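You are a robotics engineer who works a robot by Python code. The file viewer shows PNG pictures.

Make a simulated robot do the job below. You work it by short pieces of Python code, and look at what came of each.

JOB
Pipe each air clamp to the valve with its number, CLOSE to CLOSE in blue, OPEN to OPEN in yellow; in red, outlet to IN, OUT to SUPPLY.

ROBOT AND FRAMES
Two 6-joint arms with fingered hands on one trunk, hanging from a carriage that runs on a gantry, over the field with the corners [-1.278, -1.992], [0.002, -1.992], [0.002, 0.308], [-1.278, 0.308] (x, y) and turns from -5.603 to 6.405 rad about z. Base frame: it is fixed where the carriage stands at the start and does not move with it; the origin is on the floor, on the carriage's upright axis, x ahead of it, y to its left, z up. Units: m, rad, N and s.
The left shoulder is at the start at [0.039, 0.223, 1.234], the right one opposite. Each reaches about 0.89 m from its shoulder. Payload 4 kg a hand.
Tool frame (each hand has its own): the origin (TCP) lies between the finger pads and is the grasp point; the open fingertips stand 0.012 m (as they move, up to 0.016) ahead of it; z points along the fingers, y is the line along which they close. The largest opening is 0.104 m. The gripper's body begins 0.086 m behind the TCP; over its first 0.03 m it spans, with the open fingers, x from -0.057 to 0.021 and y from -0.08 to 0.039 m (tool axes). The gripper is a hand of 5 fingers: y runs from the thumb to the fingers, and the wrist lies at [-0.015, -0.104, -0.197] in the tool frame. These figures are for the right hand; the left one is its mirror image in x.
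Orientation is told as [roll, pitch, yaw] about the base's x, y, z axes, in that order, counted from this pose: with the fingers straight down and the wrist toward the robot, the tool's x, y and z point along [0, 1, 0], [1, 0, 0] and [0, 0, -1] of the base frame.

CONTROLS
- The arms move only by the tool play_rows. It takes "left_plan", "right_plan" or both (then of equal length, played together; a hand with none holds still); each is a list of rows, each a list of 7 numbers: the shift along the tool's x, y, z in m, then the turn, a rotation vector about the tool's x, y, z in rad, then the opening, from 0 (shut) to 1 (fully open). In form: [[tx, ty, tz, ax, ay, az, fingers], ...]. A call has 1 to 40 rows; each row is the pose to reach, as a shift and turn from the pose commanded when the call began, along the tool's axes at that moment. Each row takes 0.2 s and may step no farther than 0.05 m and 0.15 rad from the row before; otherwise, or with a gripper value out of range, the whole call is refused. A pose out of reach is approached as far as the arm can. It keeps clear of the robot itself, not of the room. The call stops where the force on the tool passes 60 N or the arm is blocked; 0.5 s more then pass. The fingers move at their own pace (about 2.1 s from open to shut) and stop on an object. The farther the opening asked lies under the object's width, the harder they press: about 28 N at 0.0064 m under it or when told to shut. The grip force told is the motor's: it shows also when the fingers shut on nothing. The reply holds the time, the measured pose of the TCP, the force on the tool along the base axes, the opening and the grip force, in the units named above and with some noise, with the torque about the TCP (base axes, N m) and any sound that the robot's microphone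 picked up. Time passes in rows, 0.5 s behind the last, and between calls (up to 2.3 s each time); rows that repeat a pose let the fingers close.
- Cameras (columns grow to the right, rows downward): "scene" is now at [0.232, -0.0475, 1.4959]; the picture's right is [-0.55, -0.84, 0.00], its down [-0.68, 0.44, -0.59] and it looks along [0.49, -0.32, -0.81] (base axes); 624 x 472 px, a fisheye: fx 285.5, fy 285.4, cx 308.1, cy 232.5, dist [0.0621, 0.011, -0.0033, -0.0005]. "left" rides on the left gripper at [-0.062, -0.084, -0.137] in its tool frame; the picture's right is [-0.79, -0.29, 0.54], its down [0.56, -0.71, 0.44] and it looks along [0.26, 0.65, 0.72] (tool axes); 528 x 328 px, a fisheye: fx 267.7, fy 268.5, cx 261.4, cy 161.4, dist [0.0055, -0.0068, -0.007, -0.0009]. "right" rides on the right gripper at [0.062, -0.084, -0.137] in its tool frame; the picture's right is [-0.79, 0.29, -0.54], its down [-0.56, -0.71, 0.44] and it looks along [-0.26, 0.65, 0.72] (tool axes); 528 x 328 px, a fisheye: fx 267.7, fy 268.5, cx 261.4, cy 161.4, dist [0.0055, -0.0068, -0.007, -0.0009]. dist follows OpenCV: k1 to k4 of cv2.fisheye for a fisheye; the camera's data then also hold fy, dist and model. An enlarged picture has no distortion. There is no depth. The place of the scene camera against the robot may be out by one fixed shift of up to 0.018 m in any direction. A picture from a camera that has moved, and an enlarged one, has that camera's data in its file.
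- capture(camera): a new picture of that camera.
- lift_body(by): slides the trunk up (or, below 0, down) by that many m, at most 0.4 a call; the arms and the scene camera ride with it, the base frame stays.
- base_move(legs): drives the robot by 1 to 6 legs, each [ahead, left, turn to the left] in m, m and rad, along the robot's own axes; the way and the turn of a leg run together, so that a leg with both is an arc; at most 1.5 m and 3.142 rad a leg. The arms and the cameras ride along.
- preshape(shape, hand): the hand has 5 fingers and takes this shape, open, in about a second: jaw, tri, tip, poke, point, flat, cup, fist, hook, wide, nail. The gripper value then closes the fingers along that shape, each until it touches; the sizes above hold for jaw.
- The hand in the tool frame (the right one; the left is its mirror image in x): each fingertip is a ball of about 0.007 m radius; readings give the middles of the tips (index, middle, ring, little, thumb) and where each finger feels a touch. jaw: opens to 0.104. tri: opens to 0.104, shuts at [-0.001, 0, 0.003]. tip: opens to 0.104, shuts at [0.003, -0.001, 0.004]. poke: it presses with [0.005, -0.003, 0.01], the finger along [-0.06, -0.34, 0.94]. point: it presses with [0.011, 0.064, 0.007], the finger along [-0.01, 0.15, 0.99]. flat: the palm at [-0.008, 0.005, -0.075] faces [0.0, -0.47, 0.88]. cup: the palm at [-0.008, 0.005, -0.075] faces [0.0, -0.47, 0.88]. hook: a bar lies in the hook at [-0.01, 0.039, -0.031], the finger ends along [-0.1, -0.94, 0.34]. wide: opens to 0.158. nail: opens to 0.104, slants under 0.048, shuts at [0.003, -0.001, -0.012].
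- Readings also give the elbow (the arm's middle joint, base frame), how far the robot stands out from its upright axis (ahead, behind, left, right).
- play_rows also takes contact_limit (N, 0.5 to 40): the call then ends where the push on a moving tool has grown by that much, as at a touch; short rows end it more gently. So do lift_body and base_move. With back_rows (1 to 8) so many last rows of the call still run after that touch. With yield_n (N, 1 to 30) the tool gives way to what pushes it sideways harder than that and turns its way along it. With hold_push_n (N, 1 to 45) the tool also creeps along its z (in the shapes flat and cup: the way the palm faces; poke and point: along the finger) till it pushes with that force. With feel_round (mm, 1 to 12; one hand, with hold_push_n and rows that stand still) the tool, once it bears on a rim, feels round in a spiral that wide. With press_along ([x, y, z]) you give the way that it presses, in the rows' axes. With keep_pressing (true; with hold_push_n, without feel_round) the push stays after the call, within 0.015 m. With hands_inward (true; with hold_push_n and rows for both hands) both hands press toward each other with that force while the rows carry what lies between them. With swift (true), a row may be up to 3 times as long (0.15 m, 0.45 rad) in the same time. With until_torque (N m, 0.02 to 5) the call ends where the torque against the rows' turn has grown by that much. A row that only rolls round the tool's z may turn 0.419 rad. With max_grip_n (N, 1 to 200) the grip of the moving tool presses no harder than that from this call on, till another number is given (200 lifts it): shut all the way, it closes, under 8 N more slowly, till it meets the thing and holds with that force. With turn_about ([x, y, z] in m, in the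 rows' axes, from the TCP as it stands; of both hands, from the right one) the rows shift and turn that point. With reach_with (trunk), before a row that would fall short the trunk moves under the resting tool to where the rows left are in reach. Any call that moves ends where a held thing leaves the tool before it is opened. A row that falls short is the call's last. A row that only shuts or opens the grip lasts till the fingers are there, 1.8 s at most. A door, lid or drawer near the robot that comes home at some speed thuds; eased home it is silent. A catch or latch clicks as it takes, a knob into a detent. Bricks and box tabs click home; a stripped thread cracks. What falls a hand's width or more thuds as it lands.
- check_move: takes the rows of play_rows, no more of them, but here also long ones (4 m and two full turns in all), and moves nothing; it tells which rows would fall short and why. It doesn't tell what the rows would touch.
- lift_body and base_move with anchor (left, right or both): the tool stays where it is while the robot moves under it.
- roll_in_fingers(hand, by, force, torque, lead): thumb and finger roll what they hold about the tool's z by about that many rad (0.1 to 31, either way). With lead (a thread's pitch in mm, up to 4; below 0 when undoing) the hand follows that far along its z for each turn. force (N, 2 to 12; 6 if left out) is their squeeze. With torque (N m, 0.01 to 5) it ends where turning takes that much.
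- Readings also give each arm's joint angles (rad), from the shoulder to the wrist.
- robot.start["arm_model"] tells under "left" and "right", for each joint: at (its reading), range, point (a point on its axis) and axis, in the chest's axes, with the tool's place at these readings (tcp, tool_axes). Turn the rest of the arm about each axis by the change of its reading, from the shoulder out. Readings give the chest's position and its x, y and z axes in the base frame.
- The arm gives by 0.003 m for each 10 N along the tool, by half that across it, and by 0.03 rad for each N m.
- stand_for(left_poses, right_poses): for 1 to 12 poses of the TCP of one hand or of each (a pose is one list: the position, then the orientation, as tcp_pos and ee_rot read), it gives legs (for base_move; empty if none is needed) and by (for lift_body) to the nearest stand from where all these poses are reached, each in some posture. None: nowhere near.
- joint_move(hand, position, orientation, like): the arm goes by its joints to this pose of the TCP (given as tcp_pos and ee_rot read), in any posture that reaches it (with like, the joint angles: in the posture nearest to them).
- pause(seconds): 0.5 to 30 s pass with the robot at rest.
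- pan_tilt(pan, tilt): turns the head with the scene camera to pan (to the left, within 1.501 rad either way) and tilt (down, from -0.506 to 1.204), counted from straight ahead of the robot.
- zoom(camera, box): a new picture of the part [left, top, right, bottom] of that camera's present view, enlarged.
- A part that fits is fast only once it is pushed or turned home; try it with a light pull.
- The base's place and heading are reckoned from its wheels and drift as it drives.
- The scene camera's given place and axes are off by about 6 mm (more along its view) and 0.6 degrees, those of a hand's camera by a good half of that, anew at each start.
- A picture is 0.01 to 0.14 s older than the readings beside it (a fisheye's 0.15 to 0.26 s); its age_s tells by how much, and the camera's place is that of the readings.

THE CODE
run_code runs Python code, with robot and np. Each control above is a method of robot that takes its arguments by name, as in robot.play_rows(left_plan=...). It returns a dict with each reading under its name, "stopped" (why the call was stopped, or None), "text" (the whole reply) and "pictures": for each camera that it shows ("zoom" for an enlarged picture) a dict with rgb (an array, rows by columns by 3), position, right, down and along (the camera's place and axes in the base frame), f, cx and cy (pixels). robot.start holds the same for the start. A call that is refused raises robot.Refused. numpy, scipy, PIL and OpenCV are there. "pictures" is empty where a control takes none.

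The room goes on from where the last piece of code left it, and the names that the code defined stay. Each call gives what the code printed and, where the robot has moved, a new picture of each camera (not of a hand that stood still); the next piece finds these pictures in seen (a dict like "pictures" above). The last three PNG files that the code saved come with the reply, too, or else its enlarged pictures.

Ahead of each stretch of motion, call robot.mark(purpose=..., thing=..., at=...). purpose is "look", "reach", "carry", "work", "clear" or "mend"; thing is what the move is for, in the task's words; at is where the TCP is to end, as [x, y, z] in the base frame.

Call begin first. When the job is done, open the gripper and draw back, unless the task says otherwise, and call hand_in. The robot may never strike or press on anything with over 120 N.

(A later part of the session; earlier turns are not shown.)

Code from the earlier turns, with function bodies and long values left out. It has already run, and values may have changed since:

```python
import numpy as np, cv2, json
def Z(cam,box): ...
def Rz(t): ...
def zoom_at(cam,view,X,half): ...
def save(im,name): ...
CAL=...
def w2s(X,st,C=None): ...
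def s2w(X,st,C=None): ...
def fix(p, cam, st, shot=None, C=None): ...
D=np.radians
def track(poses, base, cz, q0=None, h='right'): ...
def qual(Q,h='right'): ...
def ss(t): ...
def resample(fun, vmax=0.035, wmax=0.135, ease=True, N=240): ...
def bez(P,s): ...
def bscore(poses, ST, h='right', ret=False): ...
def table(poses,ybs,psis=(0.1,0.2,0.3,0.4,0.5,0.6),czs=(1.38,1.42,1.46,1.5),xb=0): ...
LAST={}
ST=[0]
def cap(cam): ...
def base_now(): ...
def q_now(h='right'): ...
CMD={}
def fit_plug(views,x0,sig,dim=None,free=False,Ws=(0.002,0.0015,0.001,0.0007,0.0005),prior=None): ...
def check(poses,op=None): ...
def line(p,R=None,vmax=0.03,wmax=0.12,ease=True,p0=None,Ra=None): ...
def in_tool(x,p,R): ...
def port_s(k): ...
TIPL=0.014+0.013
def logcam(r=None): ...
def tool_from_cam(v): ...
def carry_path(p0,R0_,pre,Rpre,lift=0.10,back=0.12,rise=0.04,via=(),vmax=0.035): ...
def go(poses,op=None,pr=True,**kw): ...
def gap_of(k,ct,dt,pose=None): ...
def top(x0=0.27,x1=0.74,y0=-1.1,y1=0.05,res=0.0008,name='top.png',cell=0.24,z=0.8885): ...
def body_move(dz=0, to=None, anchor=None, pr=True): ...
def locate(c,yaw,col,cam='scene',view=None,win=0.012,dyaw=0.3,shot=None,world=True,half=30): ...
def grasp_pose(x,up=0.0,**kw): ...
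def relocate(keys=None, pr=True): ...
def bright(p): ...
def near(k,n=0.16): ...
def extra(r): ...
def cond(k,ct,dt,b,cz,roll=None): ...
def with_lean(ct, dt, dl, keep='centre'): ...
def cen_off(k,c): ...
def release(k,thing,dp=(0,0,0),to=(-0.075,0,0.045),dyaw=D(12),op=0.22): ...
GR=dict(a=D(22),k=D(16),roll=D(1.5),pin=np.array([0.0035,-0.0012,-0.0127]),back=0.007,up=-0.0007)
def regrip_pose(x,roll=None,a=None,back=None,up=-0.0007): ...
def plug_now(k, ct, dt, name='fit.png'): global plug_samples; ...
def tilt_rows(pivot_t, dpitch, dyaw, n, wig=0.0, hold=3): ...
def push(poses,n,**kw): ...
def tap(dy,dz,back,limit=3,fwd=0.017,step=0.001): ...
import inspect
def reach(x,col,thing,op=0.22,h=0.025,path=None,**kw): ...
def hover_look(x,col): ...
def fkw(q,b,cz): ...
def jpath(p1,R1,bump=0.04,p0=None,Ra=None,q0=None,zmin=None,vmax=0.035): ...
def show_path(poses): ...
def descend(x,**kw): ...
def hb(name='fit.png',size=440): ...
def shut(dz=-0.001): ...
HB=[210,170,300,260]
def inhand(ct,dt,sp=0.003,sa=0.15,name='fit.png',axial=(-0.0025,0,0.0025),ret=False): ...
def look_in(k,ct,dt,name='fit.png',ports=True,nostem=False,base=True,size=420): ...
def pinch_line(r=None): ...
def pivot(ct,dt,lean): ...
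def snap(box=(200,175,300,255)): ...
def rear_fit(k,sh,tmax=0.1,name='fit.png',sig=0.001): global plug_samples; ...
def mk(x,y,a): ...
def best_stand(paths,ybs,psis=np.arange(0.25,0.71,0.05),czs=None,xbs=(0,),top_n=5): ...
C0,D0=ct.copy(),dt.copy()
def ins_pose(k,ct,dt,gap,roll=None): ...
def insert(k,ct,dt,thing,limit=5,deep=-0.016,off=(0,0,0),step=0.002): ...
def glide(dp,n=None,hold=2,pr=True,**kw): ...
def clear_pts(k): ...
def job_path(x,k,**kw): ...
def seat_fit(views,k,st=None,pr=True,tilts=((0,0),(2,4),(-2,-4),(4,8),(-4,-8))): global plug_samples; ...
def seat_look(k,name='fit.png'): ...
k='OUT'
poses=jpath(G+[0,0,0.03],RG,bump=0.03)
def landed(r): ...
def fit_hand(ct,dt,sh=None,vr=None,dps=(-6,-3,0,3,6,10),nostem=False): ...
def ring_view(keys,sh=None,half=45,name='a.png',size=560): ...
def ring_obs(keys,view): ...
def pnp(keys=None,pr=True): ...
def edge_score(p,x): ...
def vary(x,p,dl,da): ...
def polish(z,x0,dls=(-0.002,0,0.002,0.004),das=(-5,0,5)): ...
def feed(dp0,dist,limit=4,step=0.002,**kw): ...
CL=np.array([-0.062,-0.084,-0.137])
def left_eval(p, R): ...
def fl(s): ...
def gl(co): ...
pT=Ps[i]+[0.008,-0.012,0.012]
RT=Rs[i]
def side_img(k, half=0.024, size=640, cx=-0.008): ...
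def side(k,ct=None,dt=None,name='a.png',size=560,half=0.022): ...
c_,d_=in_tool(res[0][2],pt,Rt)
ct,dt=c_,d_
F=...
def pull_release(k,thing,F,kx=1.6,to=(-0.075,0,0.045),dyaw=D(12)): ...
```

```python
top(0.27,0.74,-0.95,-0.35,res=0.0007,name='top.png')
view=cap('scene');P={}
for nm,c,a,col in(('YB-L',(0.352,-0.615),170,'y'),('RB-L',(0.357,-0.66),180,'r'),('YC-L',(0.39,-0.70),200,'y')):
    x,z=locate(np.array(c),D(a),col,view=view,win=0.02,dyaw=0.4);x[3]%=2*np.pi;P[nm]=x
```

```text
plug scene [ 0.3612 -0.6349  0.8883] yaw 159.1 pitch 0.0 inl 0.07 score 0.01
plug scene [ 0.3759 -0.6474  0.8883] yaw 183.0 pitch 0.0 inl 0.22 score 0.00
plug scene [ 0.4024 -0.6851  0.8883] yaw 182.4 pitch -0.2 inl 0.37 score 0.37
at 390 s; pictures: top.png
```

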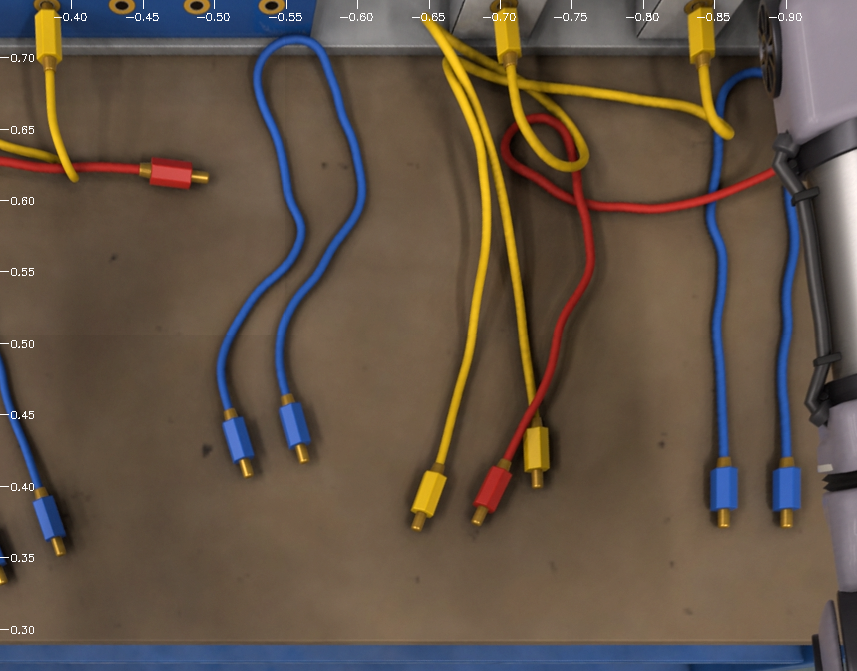

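```python
for nm,c,a,col in(('YB-L',(0.395,-0.65),160,'y'),('RB-L',(0.398,-0.693),157,'r'),('YC-L',(0.427,-0.725),180,'y')):
    x,z=locate(np.array(c),D(a),col,view=view,win=0.008,dyaw=0.2);x[3]%=2*np.pi;P[nm]=x
z=zoom_at('scene',fix(view,'scene',ST[0]),np.array([0.66,-0.72,0.9]),32);save(cv2.resize(np.clip(bright(z)['rgb']*1.3,0,255).astype(np.uint8),(700,700),interpolation=cv2.INTER_CUBIC),'a.png')
PIT=D(6);RI=D(-8);ybs=np.arange(-0.48,-0.21,0.03)
for nm,k_ in(('RB-L','SUP'),('YC-L','v4O'),('YB-L','v3O')):
    print(nm,k_);table(job_path(P[nm],k_),ybs,psis=(0.2,0.27,0.34,0.41,0.5),czs=(1.39,1.43))
```

```text
plug scene [ 0.3951 -0.6499  0.8883] yaw 160.3 pitch -0.1 inl 0.95 score 1.35
plug scene [ 0.3983 -0.6945  0.8883] yaw 154.1 pitch 0.1 inl 0.94 score 1.34
plug scene [ 0.426  -0.7253  0.8883] yaw 181.8 pitch 0.1 inl 0.93 score 1.27
RB-L SUP
yb [-0.48 -0.45 -0.42 -0.39 -0.36 -0.33 -0.3  -0.27 -0.24 -0.21] cz (1.39, 1.43)
0.20  . . . 4 5 5 5 . . . |  . . . . . . . 0 1 .
0.27  . 3 4 4 4 . . . . . |  . . . . 5 6 6 . . .
0.34  3 4 3 . . . . . . . |  . . 6 5 5 . . . . .
0.41  3 3 . . . . . . . . |  5 5 5 . . . . . . .
0.50  2 . . . . . . . . . |  4 4 . . . . . . . .
YC-L v4O
yb [-0.48 -0.45 -0.42 -0.39 -0.36 -0.33 -0.3  -0.27 -0.24 -0.21] cz (1.39, 1.43)
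0.20  . . . . . 5 5 5 5 5 |  . . . . . . . . . 1
0.27  . . . 4 5 4 4 . . . |  . . . . . 3 6 6 7 5
0.34  . 2 4 4 . . . . . . |  . . . 3 6 6 6 . . .
0.41  3 3 . . . . . . . . |  . . 5 5 . . . . . .
0.50  . . . . . . . . . . |  5 4 . . . . . . . .
YB-L v3O
yb [-0.48 -0.45 -0.42 -0.39 -0.36 -0.33 -0.3  -0.27 -0.24 -0.21] cz (1.39, 1.43)
0.20  . . . . . . 3 5 5 . |  . . . . . . . . . .
0.27  . . . . 0 4 4 . . . |  . . . . . . . 4 . .
0.34  . . . 3 4 . . . . . |  . . . . . 5 5 . . 0
0.41  . . 3 3 . . . . . . |  . . . 2 5 . . . . .
0.50  2 2 . . . . . . . . |  . . 4 . . . . . . .
at 390 s; pictures: a.png
```

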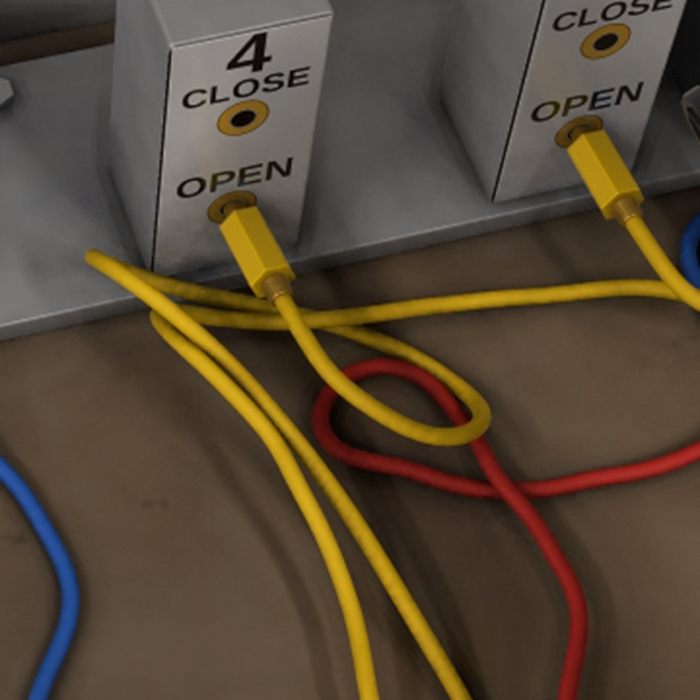

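```python
paths=[job_path(P[nm],k_) for nm,k_ in(('RB-L','SUP'),('YC-L','v4O'),('YB-L','v3O'))]
b,cz=base_now();S=best_stand(paths,np.arange(-0.42,-0.27,0.015),psis=np.arange(0.22,0.42,0.025),czs=(cz,cz+0.02,cz+0.04),xbs=(0,))
for p_ in paths:
    sc,Qs=bscore(p_,[S],ret=True);print(np.round(Qs[0][0],2),np.round(Qs[-1][0],2),sc)
```

```text
score -9.01 margin -9.00 [ 0.   -0.42  0.37  1.39]
score -9.01 margin -9.00 [ 0.    -0.405  0.345  1.39 ]
score -9.01 margin -9.00 [ 0.   -0.39  0.32  1.39]
score -9.01 margin -9.00 [ 0.    -0.375  0.295  1.39 ]
score -9.02 margin -9.00 [ 0.   -0.36  0.27  1.39]
[-0.76  1.07  2.01  1.1  -0.5  -0.04] [ 0.74 -0.    0.73 -0.41 -1.62  2.48] [0.1754]
[-0.44  1.04  1.76  1.6  -0.96 -0.86] [ 0.83 -0.08  0.56 -0.45 -1.57  2.57] [0.2036]
[-0.6   0.87  2.05  1.05 -0.77 -0.17] [ 1.04 -0.14  0.14 -0.46 -1.41  2.73] [0.0442]
at 390 s; pictures: none, as the robot has not moved
```

```python
def ends(x,k):
    G,RG=grasp_pose(x);return [(G+[0,0,0.05],RG),(G,RG)],[ins_pose(k,C0,D0,g) for g in(0.045,-0.016)]
ybs=np.arange(-0.45,-0.17,0.03)
for nm,k_ in(('RB-L','SUP'),('YC-L','v4O'),('YB-L','v3O')):
    A,B=ends(P[nm],k_);print(nm,'pick');table(A,ybs,psis=(0.2,0.3,0.4,0.5),czs=(1.35,1.39,1.43));print(k_);table(B,ybs,psis=(0.2,0.3,0.4,0.5),czs=(1.35,1.39,1.43))
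```

```text
RB-L pick
yb [-0.45 -0.42 -0.39 -0.36 -0.33 -0.3  -0.27 -0.24 -0.21 -0.18] cz (1.35, 1.39, 1.43)
0.20  5 6 . . . . . . . . |  7 8 9 9 6 3 3 4 5 6 |  9 9 9 9 9 9 9 9 9 9
0.30  . . . . . . . . . . |  7 5 . . . . . . . . |  9 9 9 7 4 3 4 . . .
0.40  . . . . . . . . . . |  . . . . . . . . . . |  7 4 . . . . . . . .
0.50  . . . . . . . . . . |  . . . . . . . . . . |  . . . . . . . . . .
SUP
yb [-0.45 -0.42 -0.39 -0.36 -0.33 -0.3  -0.27 -0.24 -0.21 -0.18] cz (1.35, 1.39, 1.43)
0.20  2 3 4 4 4 4 4 4 4 5 |  . . 4 5 6 6 6 6 7 7 |  . . . . . . . . . .
0.30  3 3 3 3 3 3 3 3 3 4 |  4 5 5 5 5 5 5 5 6 6 |  . . 5 7 7 7 7 8 8 9
0.40  2 2 1 1 1 1 1 2 2 3 |  4 4 4 3 3 4 4 4 5 5 |  6 6 6 6 6 6 6 7 7 8
0.50  0 0 0 0 0 0 1 1 2 3 |  3 2 2 2 2 3 3 4 4 5 |  5 5 5 5 5 5 5 6 7 7
YC-L pick
yb [-0.45 -0.42 -0.39 -0.36 -0.33 -0.3  -0.27 -0.24 -0.21 -0.18] cz (1.35, 1.39, 1.43)
0.20  9 9 9 9 9 9 9 9 9 8 |  9 9 9 9 9 9 9 9 9 4 |  9 9 9 9 9 9 9 9 4 .
0.30  9 6 3 0 . . . . 5 6 |  9 9 9 9 8 8 8 8 8 6 |  9 9 9 9 9 9 9 9 6 .
0.40  . . . . . . . . . . |  5 2 . . . . . . . 6 |  9 9 9 8 8 8 8 8 6 .
0.50  . . . . . . . . . . |  . . . . . . . . . . |  4 3 . . . . . . . .
v4O
yb [-0.45 -0.42 -0.39 -0.36 -0.33 -0.3  -0.27 -0.24 -0.21 -0.18] cz (1.35, 1.39, 1.43)
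0.20  . . 3 3 4 4 4 4 4 4 |  . . . . 5 6 6 6 6 7 |  . . . . . . . . . .
0.30  3 3 3 3 3 3 3 3 3 3 |  . 4 5 5 5 5 5 5 5 5 |  . . . 3 6 7 7 7 7 8
0.40  2 2 2 1 1 1 1 1 2 2 |  4 4 4 4 3 3 3 4 4 4 |  . 5 6 6 6 6 6 6 6 7
0.50  1 1 0 0 0 0 0 0 1 2 |  3 3 2 2 2 2 2 3 3 4 |  5 5 5 5 5 5 5 5 6 6
YB-L pick
yb [-0.45 -0.42 -0.39 -0.36 -0.33 -0.3  -0.27 -0.24 -0.21 -0.18] cz (1.35, 1.39, 1.43)
0.20  5 6 6 6 . . . . . . |  7 8 8 9 9 8 6 5 5 6 |  9 9 9 9 9 9 9 9 9 9
0.30  4 3 . . . . . . . . |  6 7 7 0 . . . . . . |  8 9 9 9 9 7 5 5 5 .
0.40  . . . . . . . . . . |  5 1 . . . . . . . . |  8 8 6 3 . . . . . .
0.50  . . . . . . . . . . |  . . . . . . . . . . |  5 2 . . . . . . . .
v3O
yb [-0.45 -0.42 -0.39 -0.36 -0.33 -0.3  -0.27 -0.24 -0.21 -0.18] cz (1.35, 1.39, 1.43)
0.20  . . . . 3 4 4 4 4 4 |  . . . . . 3 5 6 6 6 |  . . . . . . . . . .
0.30  . 2 3 3 3 3 3 3 3 3 |  . . . 4 5 5 5 5 5 5 |  . . . . . 4 7 7 7 7
0.40  3 3 2 2 2 1 1 1 1 1 |  . 4 4 4 4 4 3 3 3 4 |  . . . 6 6 6 6 6 6 6
0.50  2 1 1 0 0 0 0 0 0 1 |  4 3 3 3 2 2 2 2 2 3 |  . 6 5 5 5 5 5 5 5 5
at 390 s; pictures: none, as the robot has not moved
```

```python
def jswing(p0,Ra,p1,R1,ctrl,b=None,cz=None,s0=0.06,vmax=0.035,q0=None):
    if b is None:b,cz=base_now();q0=q_now()
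    Q0=track([(p0,Ra)],b,cz,q0);Q1=track([(p1,R1)],b,cz)
    if Q0 is None or Q1 is None:return None
    q0,q1=Q0[0],Q1[0]
    def f(s):
        t=np.clip((s-s0)/(1-s0),0,1);t=0.5*(t+ss(t));return bez([p0,*ctrl,p1],s),(Ra if t<=0 else R1 if t>=1 else fkw(q0+(q1-q0)*t,b,cz)[1])
    return resample(f,vmax,0.135,N=60)
def carry(k,ct,dt,thing,gap=0.045,lift=0.11,back=0.08,rise=0.05,via=(),vmax=0.035,**kw):
    pre,Rp=ins_pose(k,ct,dt,gap);p0=CMD['p'].copy();end=[ins_pose(k,ct,dt,g) for g in(0.03,0.0,-0.015)];b,cz=base_now();C=[]
    for poses in(jswing(p0,CMD['R'].copy(),pre,Rp,[p0+[0,0,lift],*via,pre+[-back,0,rise]],vmax=vmax),carry_path(p0,CMD['R'].copy(),pre,Rp,lift=lift,back=back,rise=rise,via=via,vmax=vmax)):
        if poses is not None and len(poses)<=40:q=qual(track(poses+end,b,cz,q_now()));C.append((min(q[0],0.2)-0.3*q[1]-0.002*len(poses),q,poses))
    C.sort(key=lambda a:-a[0]);_,q,poses=C[0];print('carry rows',[(len(c[2]),c[1]) for c in C])
    if q[0]<0.05:raise RuntimeError('poor path')
    robot.mark(purpose='carry',thing=thing,at=ins_pose(k,ct,dt,-0.007)[0].tolist())
    r=go(poses,0.0,pr=False,**kw);print('t',r['time'],r['stopped'] or '','F',r['right_ft_force'],'w',r['right_width'],'grip',r['right_grip_force'],extra(r));logcam();return r
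def best_stand(paths,ybs,psis=np.arange(0.25,0.71,0.05),czs=None,xbs=(0,),top_n=4):
    b,cz=base_now();czs=czs or (cz-0.04,cz,cz+0.04)
    S=np.array([(xb,y,ps,c) for xb in xbs for ps in psis for c in czs for y in ybs]);sc=np.full(len(S),0.45)
    for dS in([0,0,0,0],[-0.012,0,0,0],[0,0.01,0.015,0],[0,-0.01,-0.015,0]):
        for P_ in paths:
            al=sc>0.05
            if al.any():sc[al]=np.minimum(sc[al],bscore(P_,S[al]+dS))
    tot=np.minimum(sc,0.28)-0.04*(np.abs(S[:,3]-cz)>0.005)-0.1*np.abs(S[:,1]-b[1])-0.03*np.abs(S[:,2]-b[2]);idx=np.argsort(-tot)
    for i in idx[:top_n]:print('score %.2f margin %.2f'%(tot[i],sc[i]),np.round(S[i],3))
    return S[idx[0]]
paths=[e for nm,k_ in(('RB-L','SUP'),('YC-L','v4O'),('YB-L','v3O')) for e in ends(P[nm],k_)]
S=best_stand(paths,np.arange(-0.42,-0.27,0.02),psis=np.arange(0.26,0.5,0.03),czs=(1.41,1.43,1.45,1.47))
for nm,k_ in(('RB-L','SUP'),('YC-L','v4O'),('YB-L','v3O')):
    G,RG=grasp_pose(P[nm]);pre,Rp=ins_pose(k_,C0,D0,0.045);pp=jswing(G,RG,pre,Rp,[G+[0,0,0.11],pre+[-0.08,0,0.05]],S[:3],S[3]);print(nm,len(pp),qual(track(pp,S[:3],S[3])))
```

```text
score -0.01 margin 0.04 [ 0.   -0.36  0.29  1.41]
score -0.01 margin 0.04 [ 0.   -0.36  0.35  1.43]
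score -9.05 margin -9.00 [ 0.   -0.42  0.32  1.41]
score -9.05 margin -9.00 [ 0.   -0.42  0.32  1.47]
RB-L 23 (np.float64(0.19), 0.31)
YC-L 28 (np.float64(0.07), 0.2)
YB-L 24 (np.float64(0.15), 0.23)
at 390 s; pictures: none, as the robot has not moved
```

```python
S=best_stand(paths,np.arange(-0.33,-0.19,0.02),psis=np.arange(0.10,0.30,0.025),czs=(cz,cz-0.02,cz+0.02))
for nm,k_ in(('RB-L','SUP'),('YC-L','v4O'),('YB-L','v3O')):
    G,RG=grasp_pose(P[nm]);pre,Rp=ins_pose(k_,C0,D0,0.045);pp=jswing(G,RG,pre,Rp,[G+[0,0,0.11],pre+[-0.08,0,0.05]],S[:3],S[3]);Q=track(pp,S[:3],S[3]);print(nm,len(pp),qual(Q),np.round(Q[0],2),np.round(Q[-1],2))
print('left hand tcp,cam at that stand',[np.round(Rz(S[2]-b[2])@(p_-np.r_[b[:2],0])+np.r_[S[:2],0],3) for p_ in(np.array(LAST['left_tcp_pos']),pT+RT@CL)])
```

```text
score 0.20 margin 0.23 [ 0.   -0.19  0.2   1.39]
score 0.18 margin 0.21 [ 0.   -0.21  0.2   1.39]
score 0.15 margin 0.18 [ 0.   -0.23  0.2   1.39]
score 0.15 margin 0.22 [ 0.   -0.19  0.15  1.37]
RB-L 24 (np.float64(0.21), 0.23) [-0.42  1.21  1.37  2.   -0.89 -1.04] [ 0.52  0.21  1.07 -0.25 -1.63  2.18]
YC-L 29 (np.float64(0.07), 0.18) [ 0.22  0.93  0.87  1.51 -1.57 -1.53] [ 0.53  0.11  1.08 -0.33 -1.66  2.22]
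YB-L 25 (np.float64(0.12), 0.24) [-0.43  1.19  1.52  1.89 -0.88 -0.97] [ 0.55  0.02  1.05 -0.41 -1.67  2.26]
left hand tcp,cam at that stand [array([ 0.599, -0.094,  1.122]), array([0.667, 0.062, 1.153])]
at 390 s; pictures: none, as the robot has not moved
```

```python
k='SUP';robot.mark(purpose='reach',thing='red hose for valve SUPPLY',at=grasp_pose(P['RB-L'])[0].tolist())
Pw={n:np.r_[s2w(x_[:3],ST[0]),x_[3:]] for n,x_ in P.items()}
body_move(0,to=(0.0,-0.21,0.2))
sh,view=relocate()
x,z=locate(Pw['RB-L'][:2],Pw['RB-L'][3],'r',view=view,win=0.008,dyaw=0.2);x[3]%=2*np.pi
b,cz=base_now();print([np.round(bscore(e,[(*b,cz)]),2) for e in paths])
G,RG=grasp_pose(x,a=D(11));poses=jpath(G+[0,0,0.03],RG,bump=0.03);show_path(poses);print(qual(track(poses+[(G,RG)],b,cz,q_now())),check(poses,0.22)[:150])
```

```text
t 392.6 stop None | tcp [ 0.5754 -0.6766  0.9532] F [-0.6, 0.8, 0.3] w 0.0234 g 0.1 q [ 0.28  0.57  1.41  0.14 -1.7   1.89] cz 1.388
   base [-0.0023 -0.2124  0.201 ]
   aim-meas [ 0.4 -1.4  0.3] [-2.6 -0.  -0.8]
stand 5 ports ['c1C', 'v1C', 'c2C', 'v2C', 'v3C', 'c1O', 'v4C', 'v1O', 'v3O', 'v4O', 'SUP', 'c4C', 'IN', 'AIR'] drift mm [-0.8 -0.2  1.2] was [ 0.1 -0.6  1. ] rms px 0.37
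plug scene [ 0.3996 -0.6904  0.8883] yaw 158.9 pitch 0.1 inl 0.28 score 0.02
[array([0.25]), array([0.36]), array([0.48]), array([0.34]), array([0.26]), array([0.33])]
Traceback (most recent call last):
  File "code176", line 7, in <module>
    G,RG=grasp_pose(x,a=D(11));poses=jpath(G+[0,0,0.03],RG,bump=0.03);show_path(poses);print(qual(track(poses+[(G,RG)],b,cz,q_now())),check(poses,0.22)[:150])
                                     ~~~~~^^^^^^^^^^^^^^^^^^^^^^^^^^^
  File "code115", line 5, in jpath
    q0=track([(p0,Ra)],b,cz,q_now() if q0 is None else q0)[0];q1=track([(p1,R1)],b,cz)[0]
                                                                 ~~~~~~~~~~~~~~~~~~~~~^^^
TypeError: 'NoneType' object is not subscriptable
at 393 s; pictures: scene, right, left, 988_zoom.png, 989_zoom.png, 990_zoom.png
```

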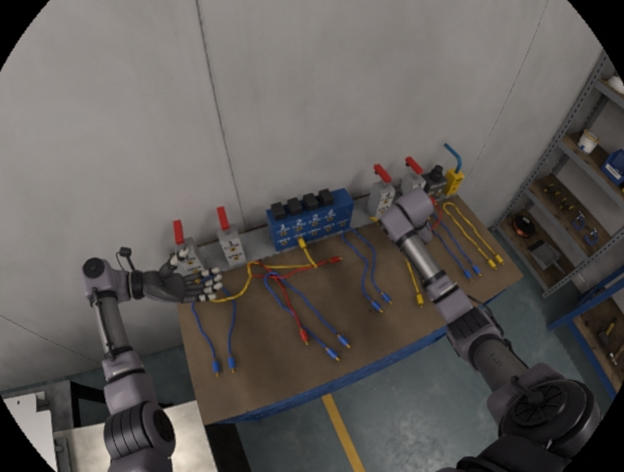

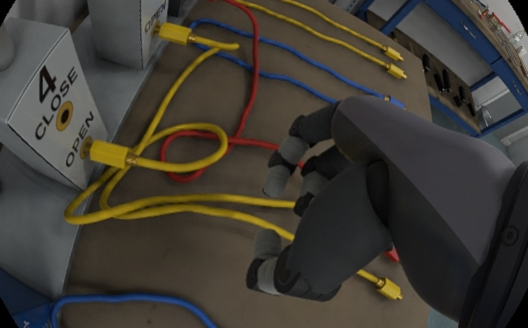

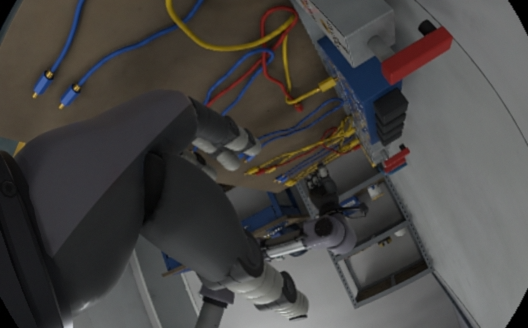

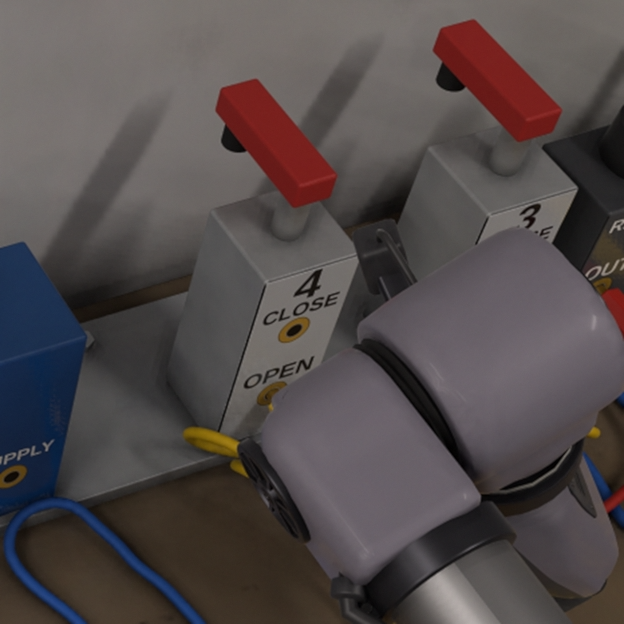

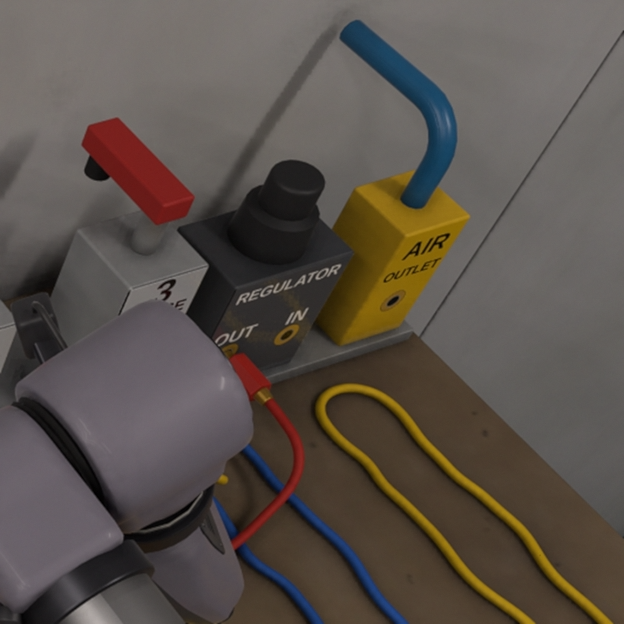

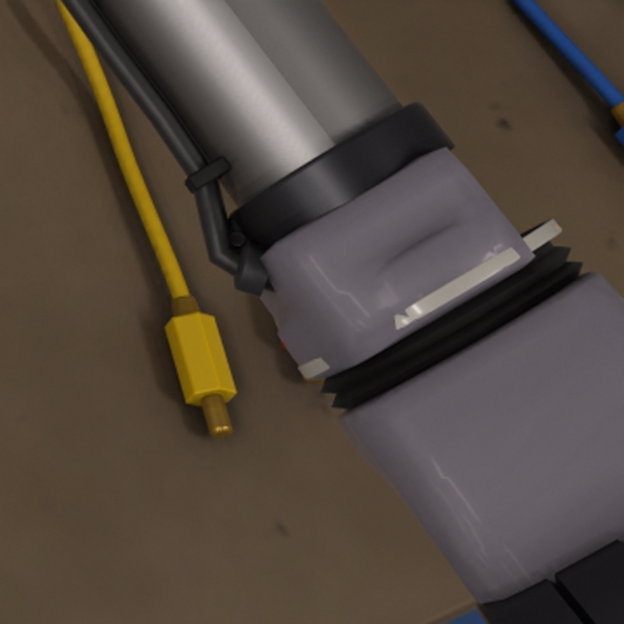

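```python
src=inspect.getsource(track).replace('abs(a[3])<2.0','abs(a[3])<2.45');exec(src)
src=inspect.getsource(bscore).replace('np.abs(q[:,3])<2.0','np.abs(q[:,3])<2.3');exec(src)
def here(xw):return np.r_[w2s(xw[:3],ST[0]),xw[3:]]
def nopic():save(np.zeros((8,8,3),np.uint8),'n.png')
x=here(Pw['RB-L']);GR['a']=D(12)
G,RG=grasp_pose(x);poses=jpath(G+[0,0,0.03],RG,bump=0.03);show_path(poses)
x1=reach(x,'r','red hose for valve SUPPLY',path=poses);x1[3]%=2*np.pi
```

```text
[[0.573, -0.678, 0.953], [0.559, -0.68, 0.951], [0.542, -0.681, 0.95], [0.524, -0.683, 0.95], [0.505, -0.685, 0.951], [0.486, -0.687, 0.952], [0.467, -0.689, 0.953], [0.449, -0.691, 0.951], [0.432, -0.693, 0.945], [0.418, -0.695, 0.932], [0.407, -0.697, 0.909]]
rows 22 qual (np.float64(0.31), 0.23)
t 397.4 stop None | tcp [ 0.4045 -0.6966  0.9024] F [0.0, 0.3, 0.6] w 0.0234 g 0.0 q [-0.6   1.36  1.52  2.16 -0.68 -1.04] cz 1.3881
   off aim mm [-0.1  0.9  0.5] mrad [ 0.1 -2.1  2.2]
   camera pose - aim mm [-1.   2.7  0.8] [-0.5 -3.   1.6]
plug right [ 0.3969 -0.6943  0.8883] yaw 155.0 pitch 0.2 inl 0.69 score 1.19
   vs scene mm [-0.5 -0.3  0. ] deg 0.8
at 397 s; pictures: scene, right, fit.png
```

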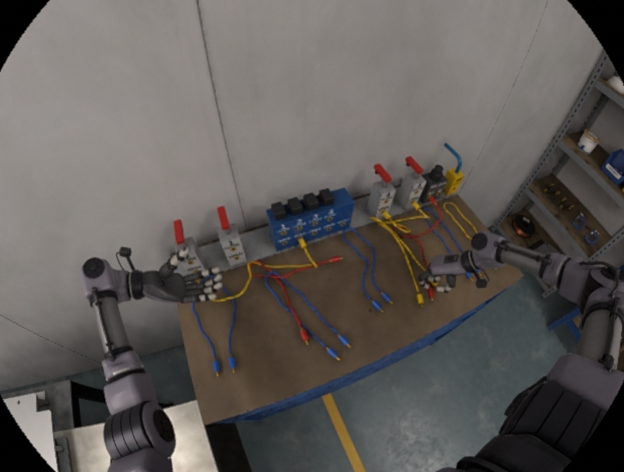

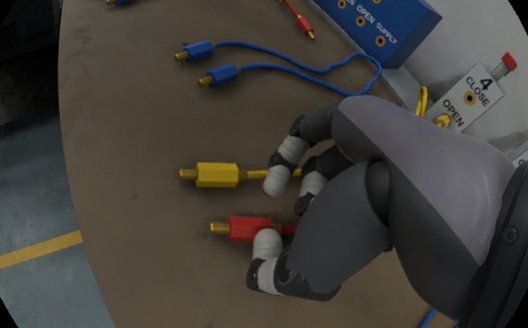

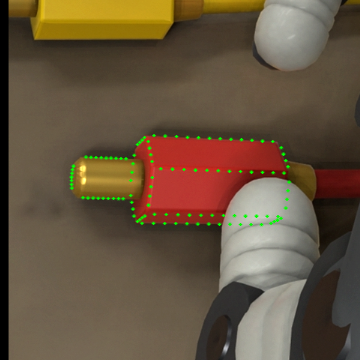

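```python
GR['up']=-0.0018
def landed(r):
    T=r.get('right_touch') or [None]*5;F=r.get('right_mean force') or r['right_ft_force']
    return all(t is None for t in T[1:4]) and F[2]<9 and r['right_tcp_pos'][2]<0.8762 and all(T[j] is None or abs(T[j][1])<0.026 for j in(0,4))
r=descend(x1);hb('a.png',300)
if landed(r):
    r=shut(0 if r['right_mean force'][2]>1.5 else -0.0012);hb('a.png',300)
```

```text
t 398.9  tcp [0.4057, -0.6994, 0.8747] aim [ 0.4041 -0.6977  0.8733] mean F [-1.43, 0.83, 7.15] T [0.03, -0.02, 0.0]
   tips [[0.0066, 0.016, -0.0127], [-0.0104, -0.0041, -0.0471], [0.0013, -0.0187, -0.0135]] touch [[0.0027, 0.0176, -0.0063], None, None, None, [-0.004, -0.0132, -0.0062]]
t 400.2  tcp [0.4036, -0.6987, 0.8715] F [-0.6, 0.2, 1.2] [0.08, 0.77, 5.72] w 0.0123 grip 16.2 []
   tips [[0.0072, 0.0065, -0.0159], [-0.0103, -0.0041, -0.051], [-0.0003, -0.0114, -0.0158]] touch [[0.0061, 0.0077, -0.0156], None, None, None, [0.0009, -0.0074, -0.0155]]
at 400 s; pictures: scene, right, a.png
```

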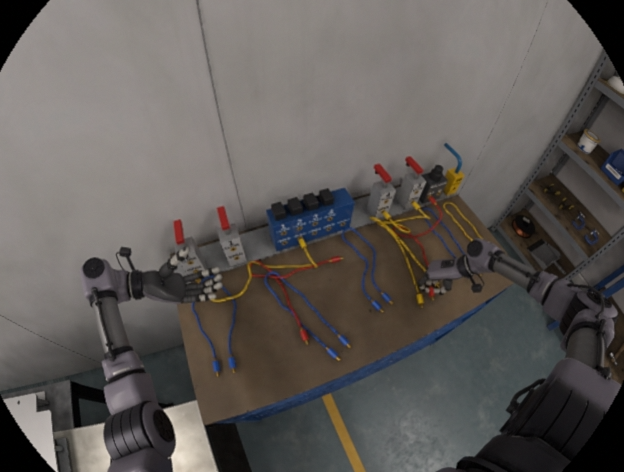

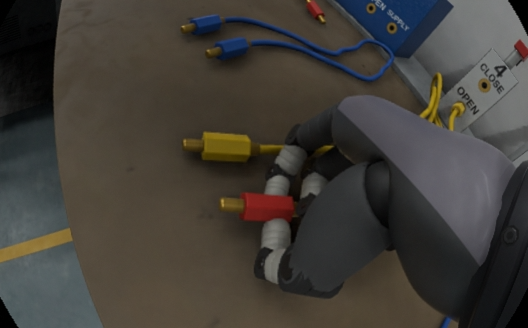

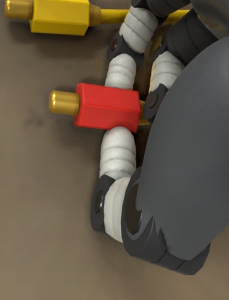

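```python
def dvec(lean,skew):return Rz(-D(skew))@np.array([np.cos(D(lean)),0,np.sin(D(lean))])
C1,D1=np.array([0.0095,-0.001,-0.0123]),dvec(7,16.5)
def fit_hand(ct,dt,sh=None,vr=None,nostem=False):
    vr=vr or cap('right');pt,Rt=tool_from_cam(fix(vr,'right',ST[0],sh,dict(CAL,right=np.zeros(6))));z=fix(Z('right',HB),'right',ST[0],sh)
    def xx(c,d,dv=0,dy=0,ro=0):c=pt+Rt@c+z['down']*dv;d=Rt@d;return np.r_[c,np.arctan2(d[1],d[0])+D(dy),np.arcsin(d[2]),ro]
    sg=np.r_[.003,.003,.003,.15,.1,.5];Ws=(0.003,0.002,0.001,0.0005);f=lambda x0:(lambda x:(edge_score(z,x),x))(fit_plug([z],x0,sg,Ws=Ws)[0])
    C=[f(xx(c,d,0,0,r_)) for c,d in((ct,dt),(C0,D0),(C1,D1)) for r_ in(0,0.35,0.7)]
    if max(a[0] for a in C)<0.72:C+=[f(xx(ct,dt,dv,dy,r_)) for dy in(-12,-5,5,12) for dv in(-0.004,0,0.004) for r_ in(0,0.5)]
    res=polish(z,max(C,key=lambda a:a[0])[1]);x=res[0][2]
    res2=polish(z,x,dls=(-0.001,0.001),das=(-2.5,0,2.5));res=sorted(res+res2,key=lambda a:-a[0]);x=res[0][2];c,d=in_tool(x,pt,Rt)
    return c,d,x,z,(pt,Rt),[(round(s,2),round(i,2),round(float(np.degrees(x_[4])),1)) for s,i,x_ in res[:3]]
PIT=D(7);RI=D(-10)
r=carry(k,C1,D1,'red hose to valve SUPPLY',gap=0.045,lift=0.13,back=0.08,rise=0.05)
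ct,dt=look_in(k,C1,D1,size=340);print('tip by reading now',gap_of(k,ct,dt));clear_pts(k)
```

```text
carry rows [(23, (np.float64(0.21), 0.31)), (23, (-9, 9))]
t 405.8  F [0.4, -0.1, -0.9] w 0.0044 grip 12.4 []
pnp ['v4C', 'v4O', 'SUP'] shift mm [-1.3  1.5  0.5] rms 0.53
held [  9.5  -3.4 -11.9] tip [ 31.9 -16.8  -5. ] lean 14.8 skew 31.0 | tip rel port [-44.3   9.7  -2.8] yaw,pitch [15.1  1. ] [(0.86, 0.83, 1.0), (0.86, 0.84, 0.7), (0.86, 0.78, 1.1)]
tip by reading now [-44.    7.1  -3.9]
at end, rel port mm: cam [ 16.  17. 150.] body [[0.0, 44.0, 93.0], [-16.0, 15.0, 81.0], [-54.0, -54.0, 53.0]]
at 407 s; pictures: scene, right, fit.png
```

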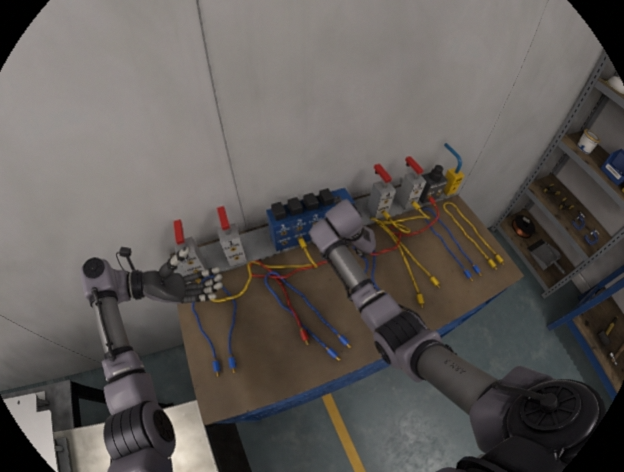

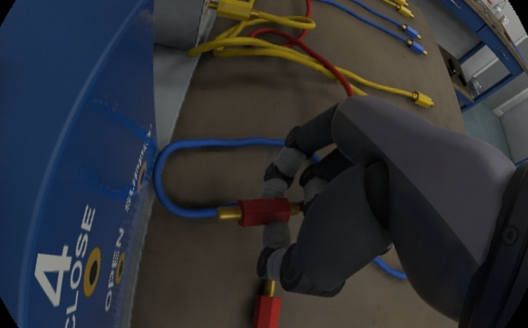

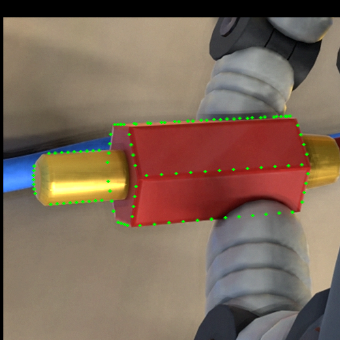

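```python
def line_up(k,ct,dt,gap=0.022,side_=True):
    p1,R1=ins_pose(k,ct,dt,gap);r=go(line(p1,R1,vmax=0.014,wmax=0.1),0.0,pr=False);logcam();print('t',r['time'],r['stopped'] or '','F',r['right_ft_force'],'grip',r['right_grip_force'])
    c,d=look_in(k,ct,dt,size=340);print('tip by reading now',gap_of(k,c,d))
    if side_:side(k,c,d,size=420,half=0.026,cx=-0.018)
    return c,d
def side(k,ct=None,dt=None,name='a.png',size=420,half=0.022,cx=-0.008):
    im,z,f=side_img(k,half,size,cx);im=np.clip(im*(200/np.percentile(im,97)),0,255).astype(np.uint8);X,yw=port_s(k)
    def mark(P,c):
        d=P-z['position'];Q=z['position']+d*(X[1]-z['position'][1])/d[1]-X;u,v=f(Q[0],Q[2]);cv2.drawMarker(im,(int(u),int(v)),c,cv2.MARKER_CROSS,9,1)
    for a in(-1,0,1):mark(X+[0,0,0.009*a],(255,0,255))
    if ct is not None:mark(CMD['p']+CMD['R']@(ct+TIPL*dt),(0,255,0))
    d=X-z['position'];print('side view: px/mm %.1f'%(size/2/half/1000),'1 mm to the left looks like dz %.2f'%(-d[2]/d[1]))
    save(im,name);return z
PIT=D(6);ct,dt=line_up(k,ct,dt)
```

```text
t 410.7  F [0.4, 0.6, -0.1] grip 12.4
pnp [] shift mm [0. 0. 0.] rms None
held [  9.1  -4.5 -11.5] tip [ 30.3 -19.   -3. ] lean 18.4 skew 34.5 | tip rel port [-21.1   1.   -1.8] yaw,pitch [3.9 3. ] [(0.84, 0.71, 3.0), (0.84, 0.74, 3.2), (0.84, 0.72, 3.1)]
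tip by reading now [-20.6   0.1  -3.3]
side view: px/mm 8.1 1 mm to the left looks like dz -0.40
at 414 s; pictures: scene, right, fit.png, a.png
```

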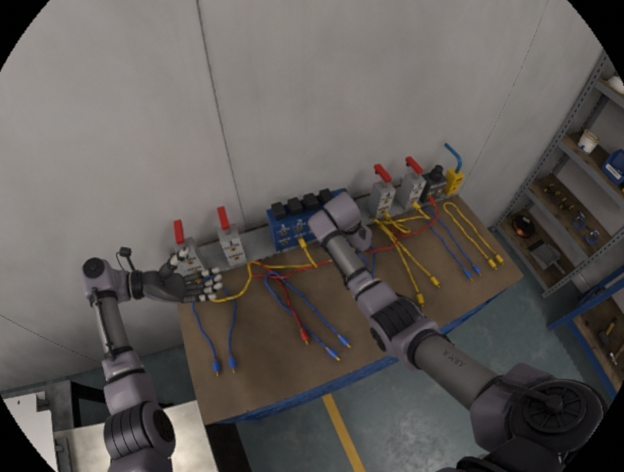

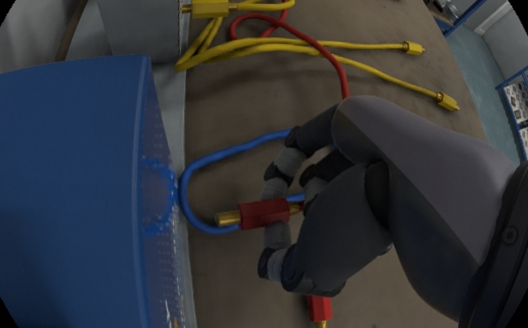

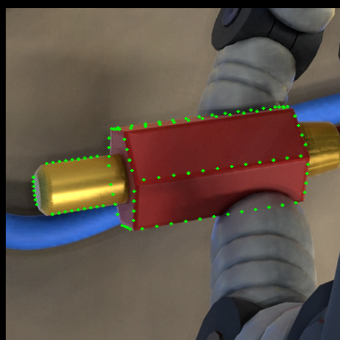

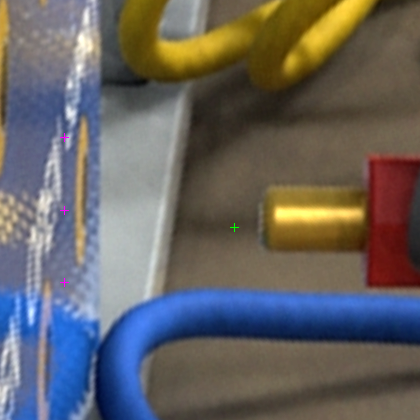

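```python
ring_view(['SUP'],half=40,name='a.png',size=480)
c_,d_=look_in(k,ct,dt,ports=False,base=False,name=None)
```

```text
held [  9.2  -4.5 -11. ] tip [ 30.1 -18.9  -1.9] lean 19.7 skew 34.5 | tip rel port [-21.    1.3  -2.9] yaw,pitch [4.1 1.7] [(0.84, 0.73, 1.7), (0.84, 0.73, 1.7), (0.84, 0.73, 1.7)]
at 417 s; pictures: a.png
```

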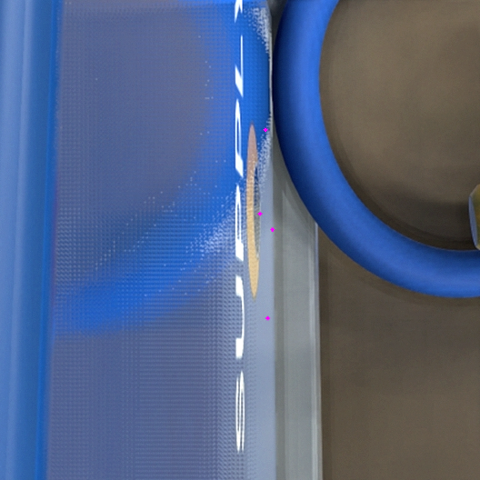

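```python
def feed(dp0,gap,limit=4,deep=14,**kw):
    # dp0, gap, deep in mm
    pa=CMD['p'].copy();Rn=CMD['R'].copy();yw=port_s(k)[1];e=np.array([np.cos(yw),np.sin(yw),0]);A=[];a=0
    while a<gap+deep:a+=float(np.clip((gap-3-a)*0.45,2,5));A.append(a)
    poses=[(pa+e*a/1000+np.array(dp0)/1000*min(1,a/max(3,0.6*gap)),Rn) for a in A]
    r=go(poses,0.0,pr=False,contact_limit=limit,**kw);print('feed t',r['time'],(r['stopped'] or '')[:18],'of',len(poses),'F',r['right_ft_force'],'grip',r['right_grip_force'],'tip',gap_of(k,ct,dt),extra(r));return r
ct,dt=c_,d_
robot.mark(purpose='work',thing='red plug into valve SUPPLY',at=ins_pose(k,ct,dt,-0.007)[0].tolist())
r=feed((0,-3.0,3.9),22,max_grip_n=18)
z=side(k);ims=[];snap((205,170,300,260));save(ims[0],'b.png')
```

```text
feed t 420.3 stopped in row 12  of 14 F [-1.8, 0.9, -0.1] grip 14.9 tip [ 6.3 -3.5 -0.8] []
side view: px/mm 9.5 1 mm to the left looks like dz -0.40
at 421 s; pictures: scene, right, a.png, b.png
```

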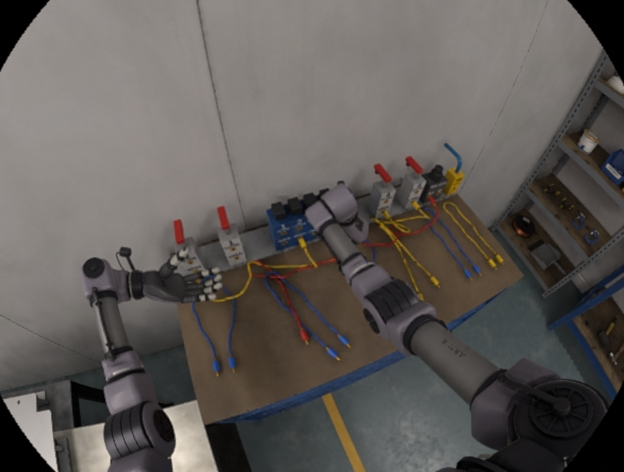

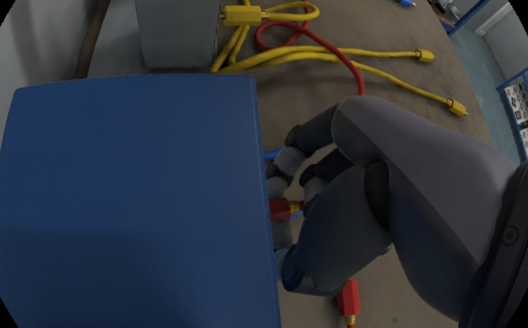

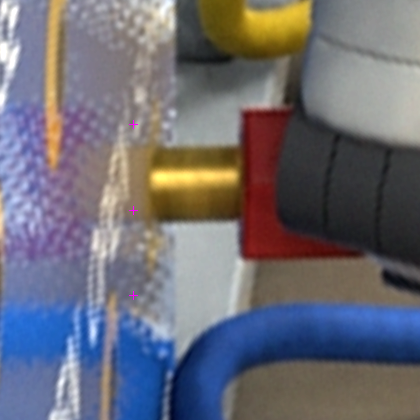

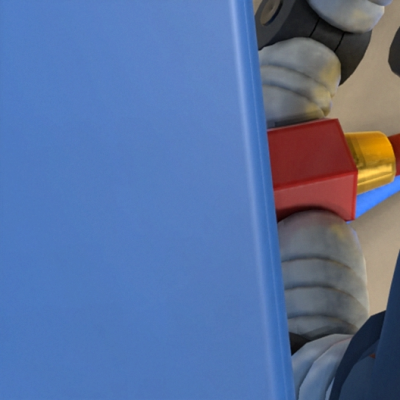

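```python
ims=[];F=glide((3,3.5,0),max_grip_n=200);snap((205,170,300,260));save(ims[0],'b.png');z=side(k)
```

```text
glide [3.  3.5 0. ] t 421.7 F [-3.99 -3.93 -1.27] grip 27.6 tip [ 8.5 -1.7  0.7]  
side view: px/mm 9.5 1 mm to the left looks like dz -0.40
at 422 s; pictures: scene, b.png, a.png
```

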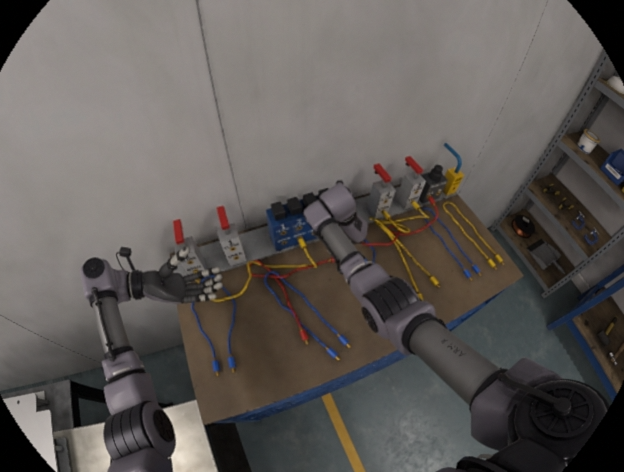

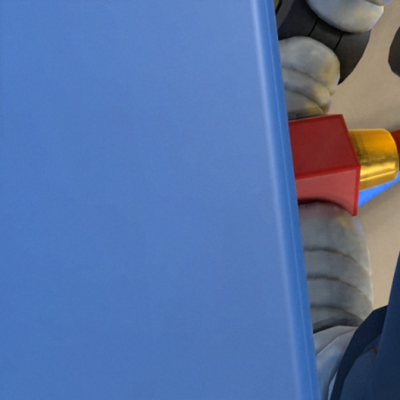

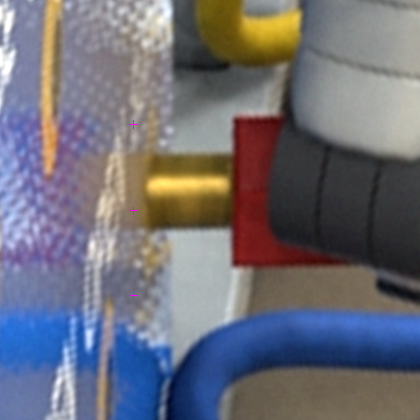

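```python
ims=[];F=glide((3,-1.8,-0.6));snap((205,170,300,260))
if F[0]>-8:F=glide((2.5,0.3*F[1],0.3*F[2]));snap((205,170,300,260))
save(np.hstack(ims),'b.png');z=side(k)
```

```text
glide [ 3.  -1.8 -0.6] t 422.6 F [-6.25 -2.49  0.01] grip 28.3 tip [ 9.8 -3.3 -2.1]  
glide [ 2.5 -0.7  0. ] t 423.5 F [-9.68 -1.95 -0.43] grip 28.7 tip [ 9.1 -4.1 -2.2]  
side view: px/mm 9.5 1 mm to the left looks like dz -0.40
at 424 s; pictures: scene, b.png, a.png
```

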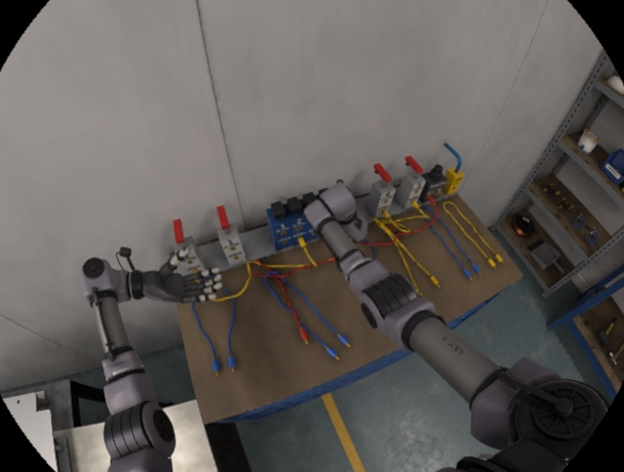

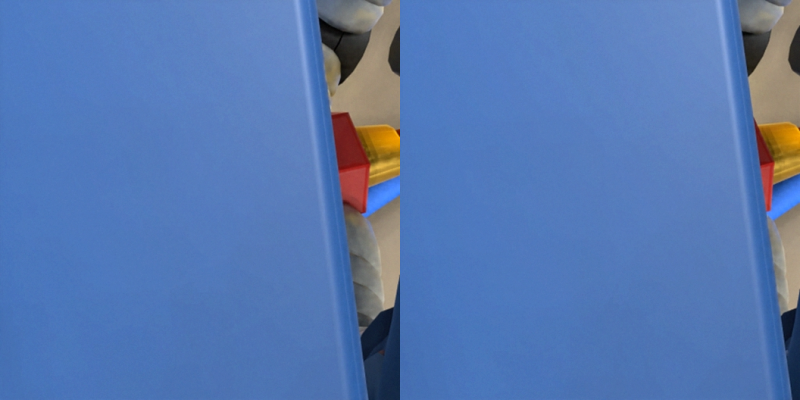

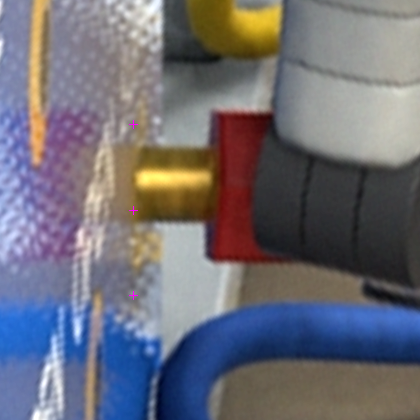

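```python
robot.mark(purpose='work',thing='red plug in valve SUPPLY: light pull',at=(CMD['p']+[-0.009,0,0]).tolist())
ims=[];F=glide((-9,-0.5,0),n=3);snap((205,170,300,260));save(np.hstack(ims),'b.png');z=side(k)
```

```text
glide [-9.  -0.5  0. ] t 424.6 F [ 4.37 -2.27 -1.96] grip 28.1 tip [ 8.4 -3.5  0.3]  
side view: px/mm 9.5 1 mm to the left looks like dz -0.40
at 425 s; pictures: scene, b.png, a.png
```

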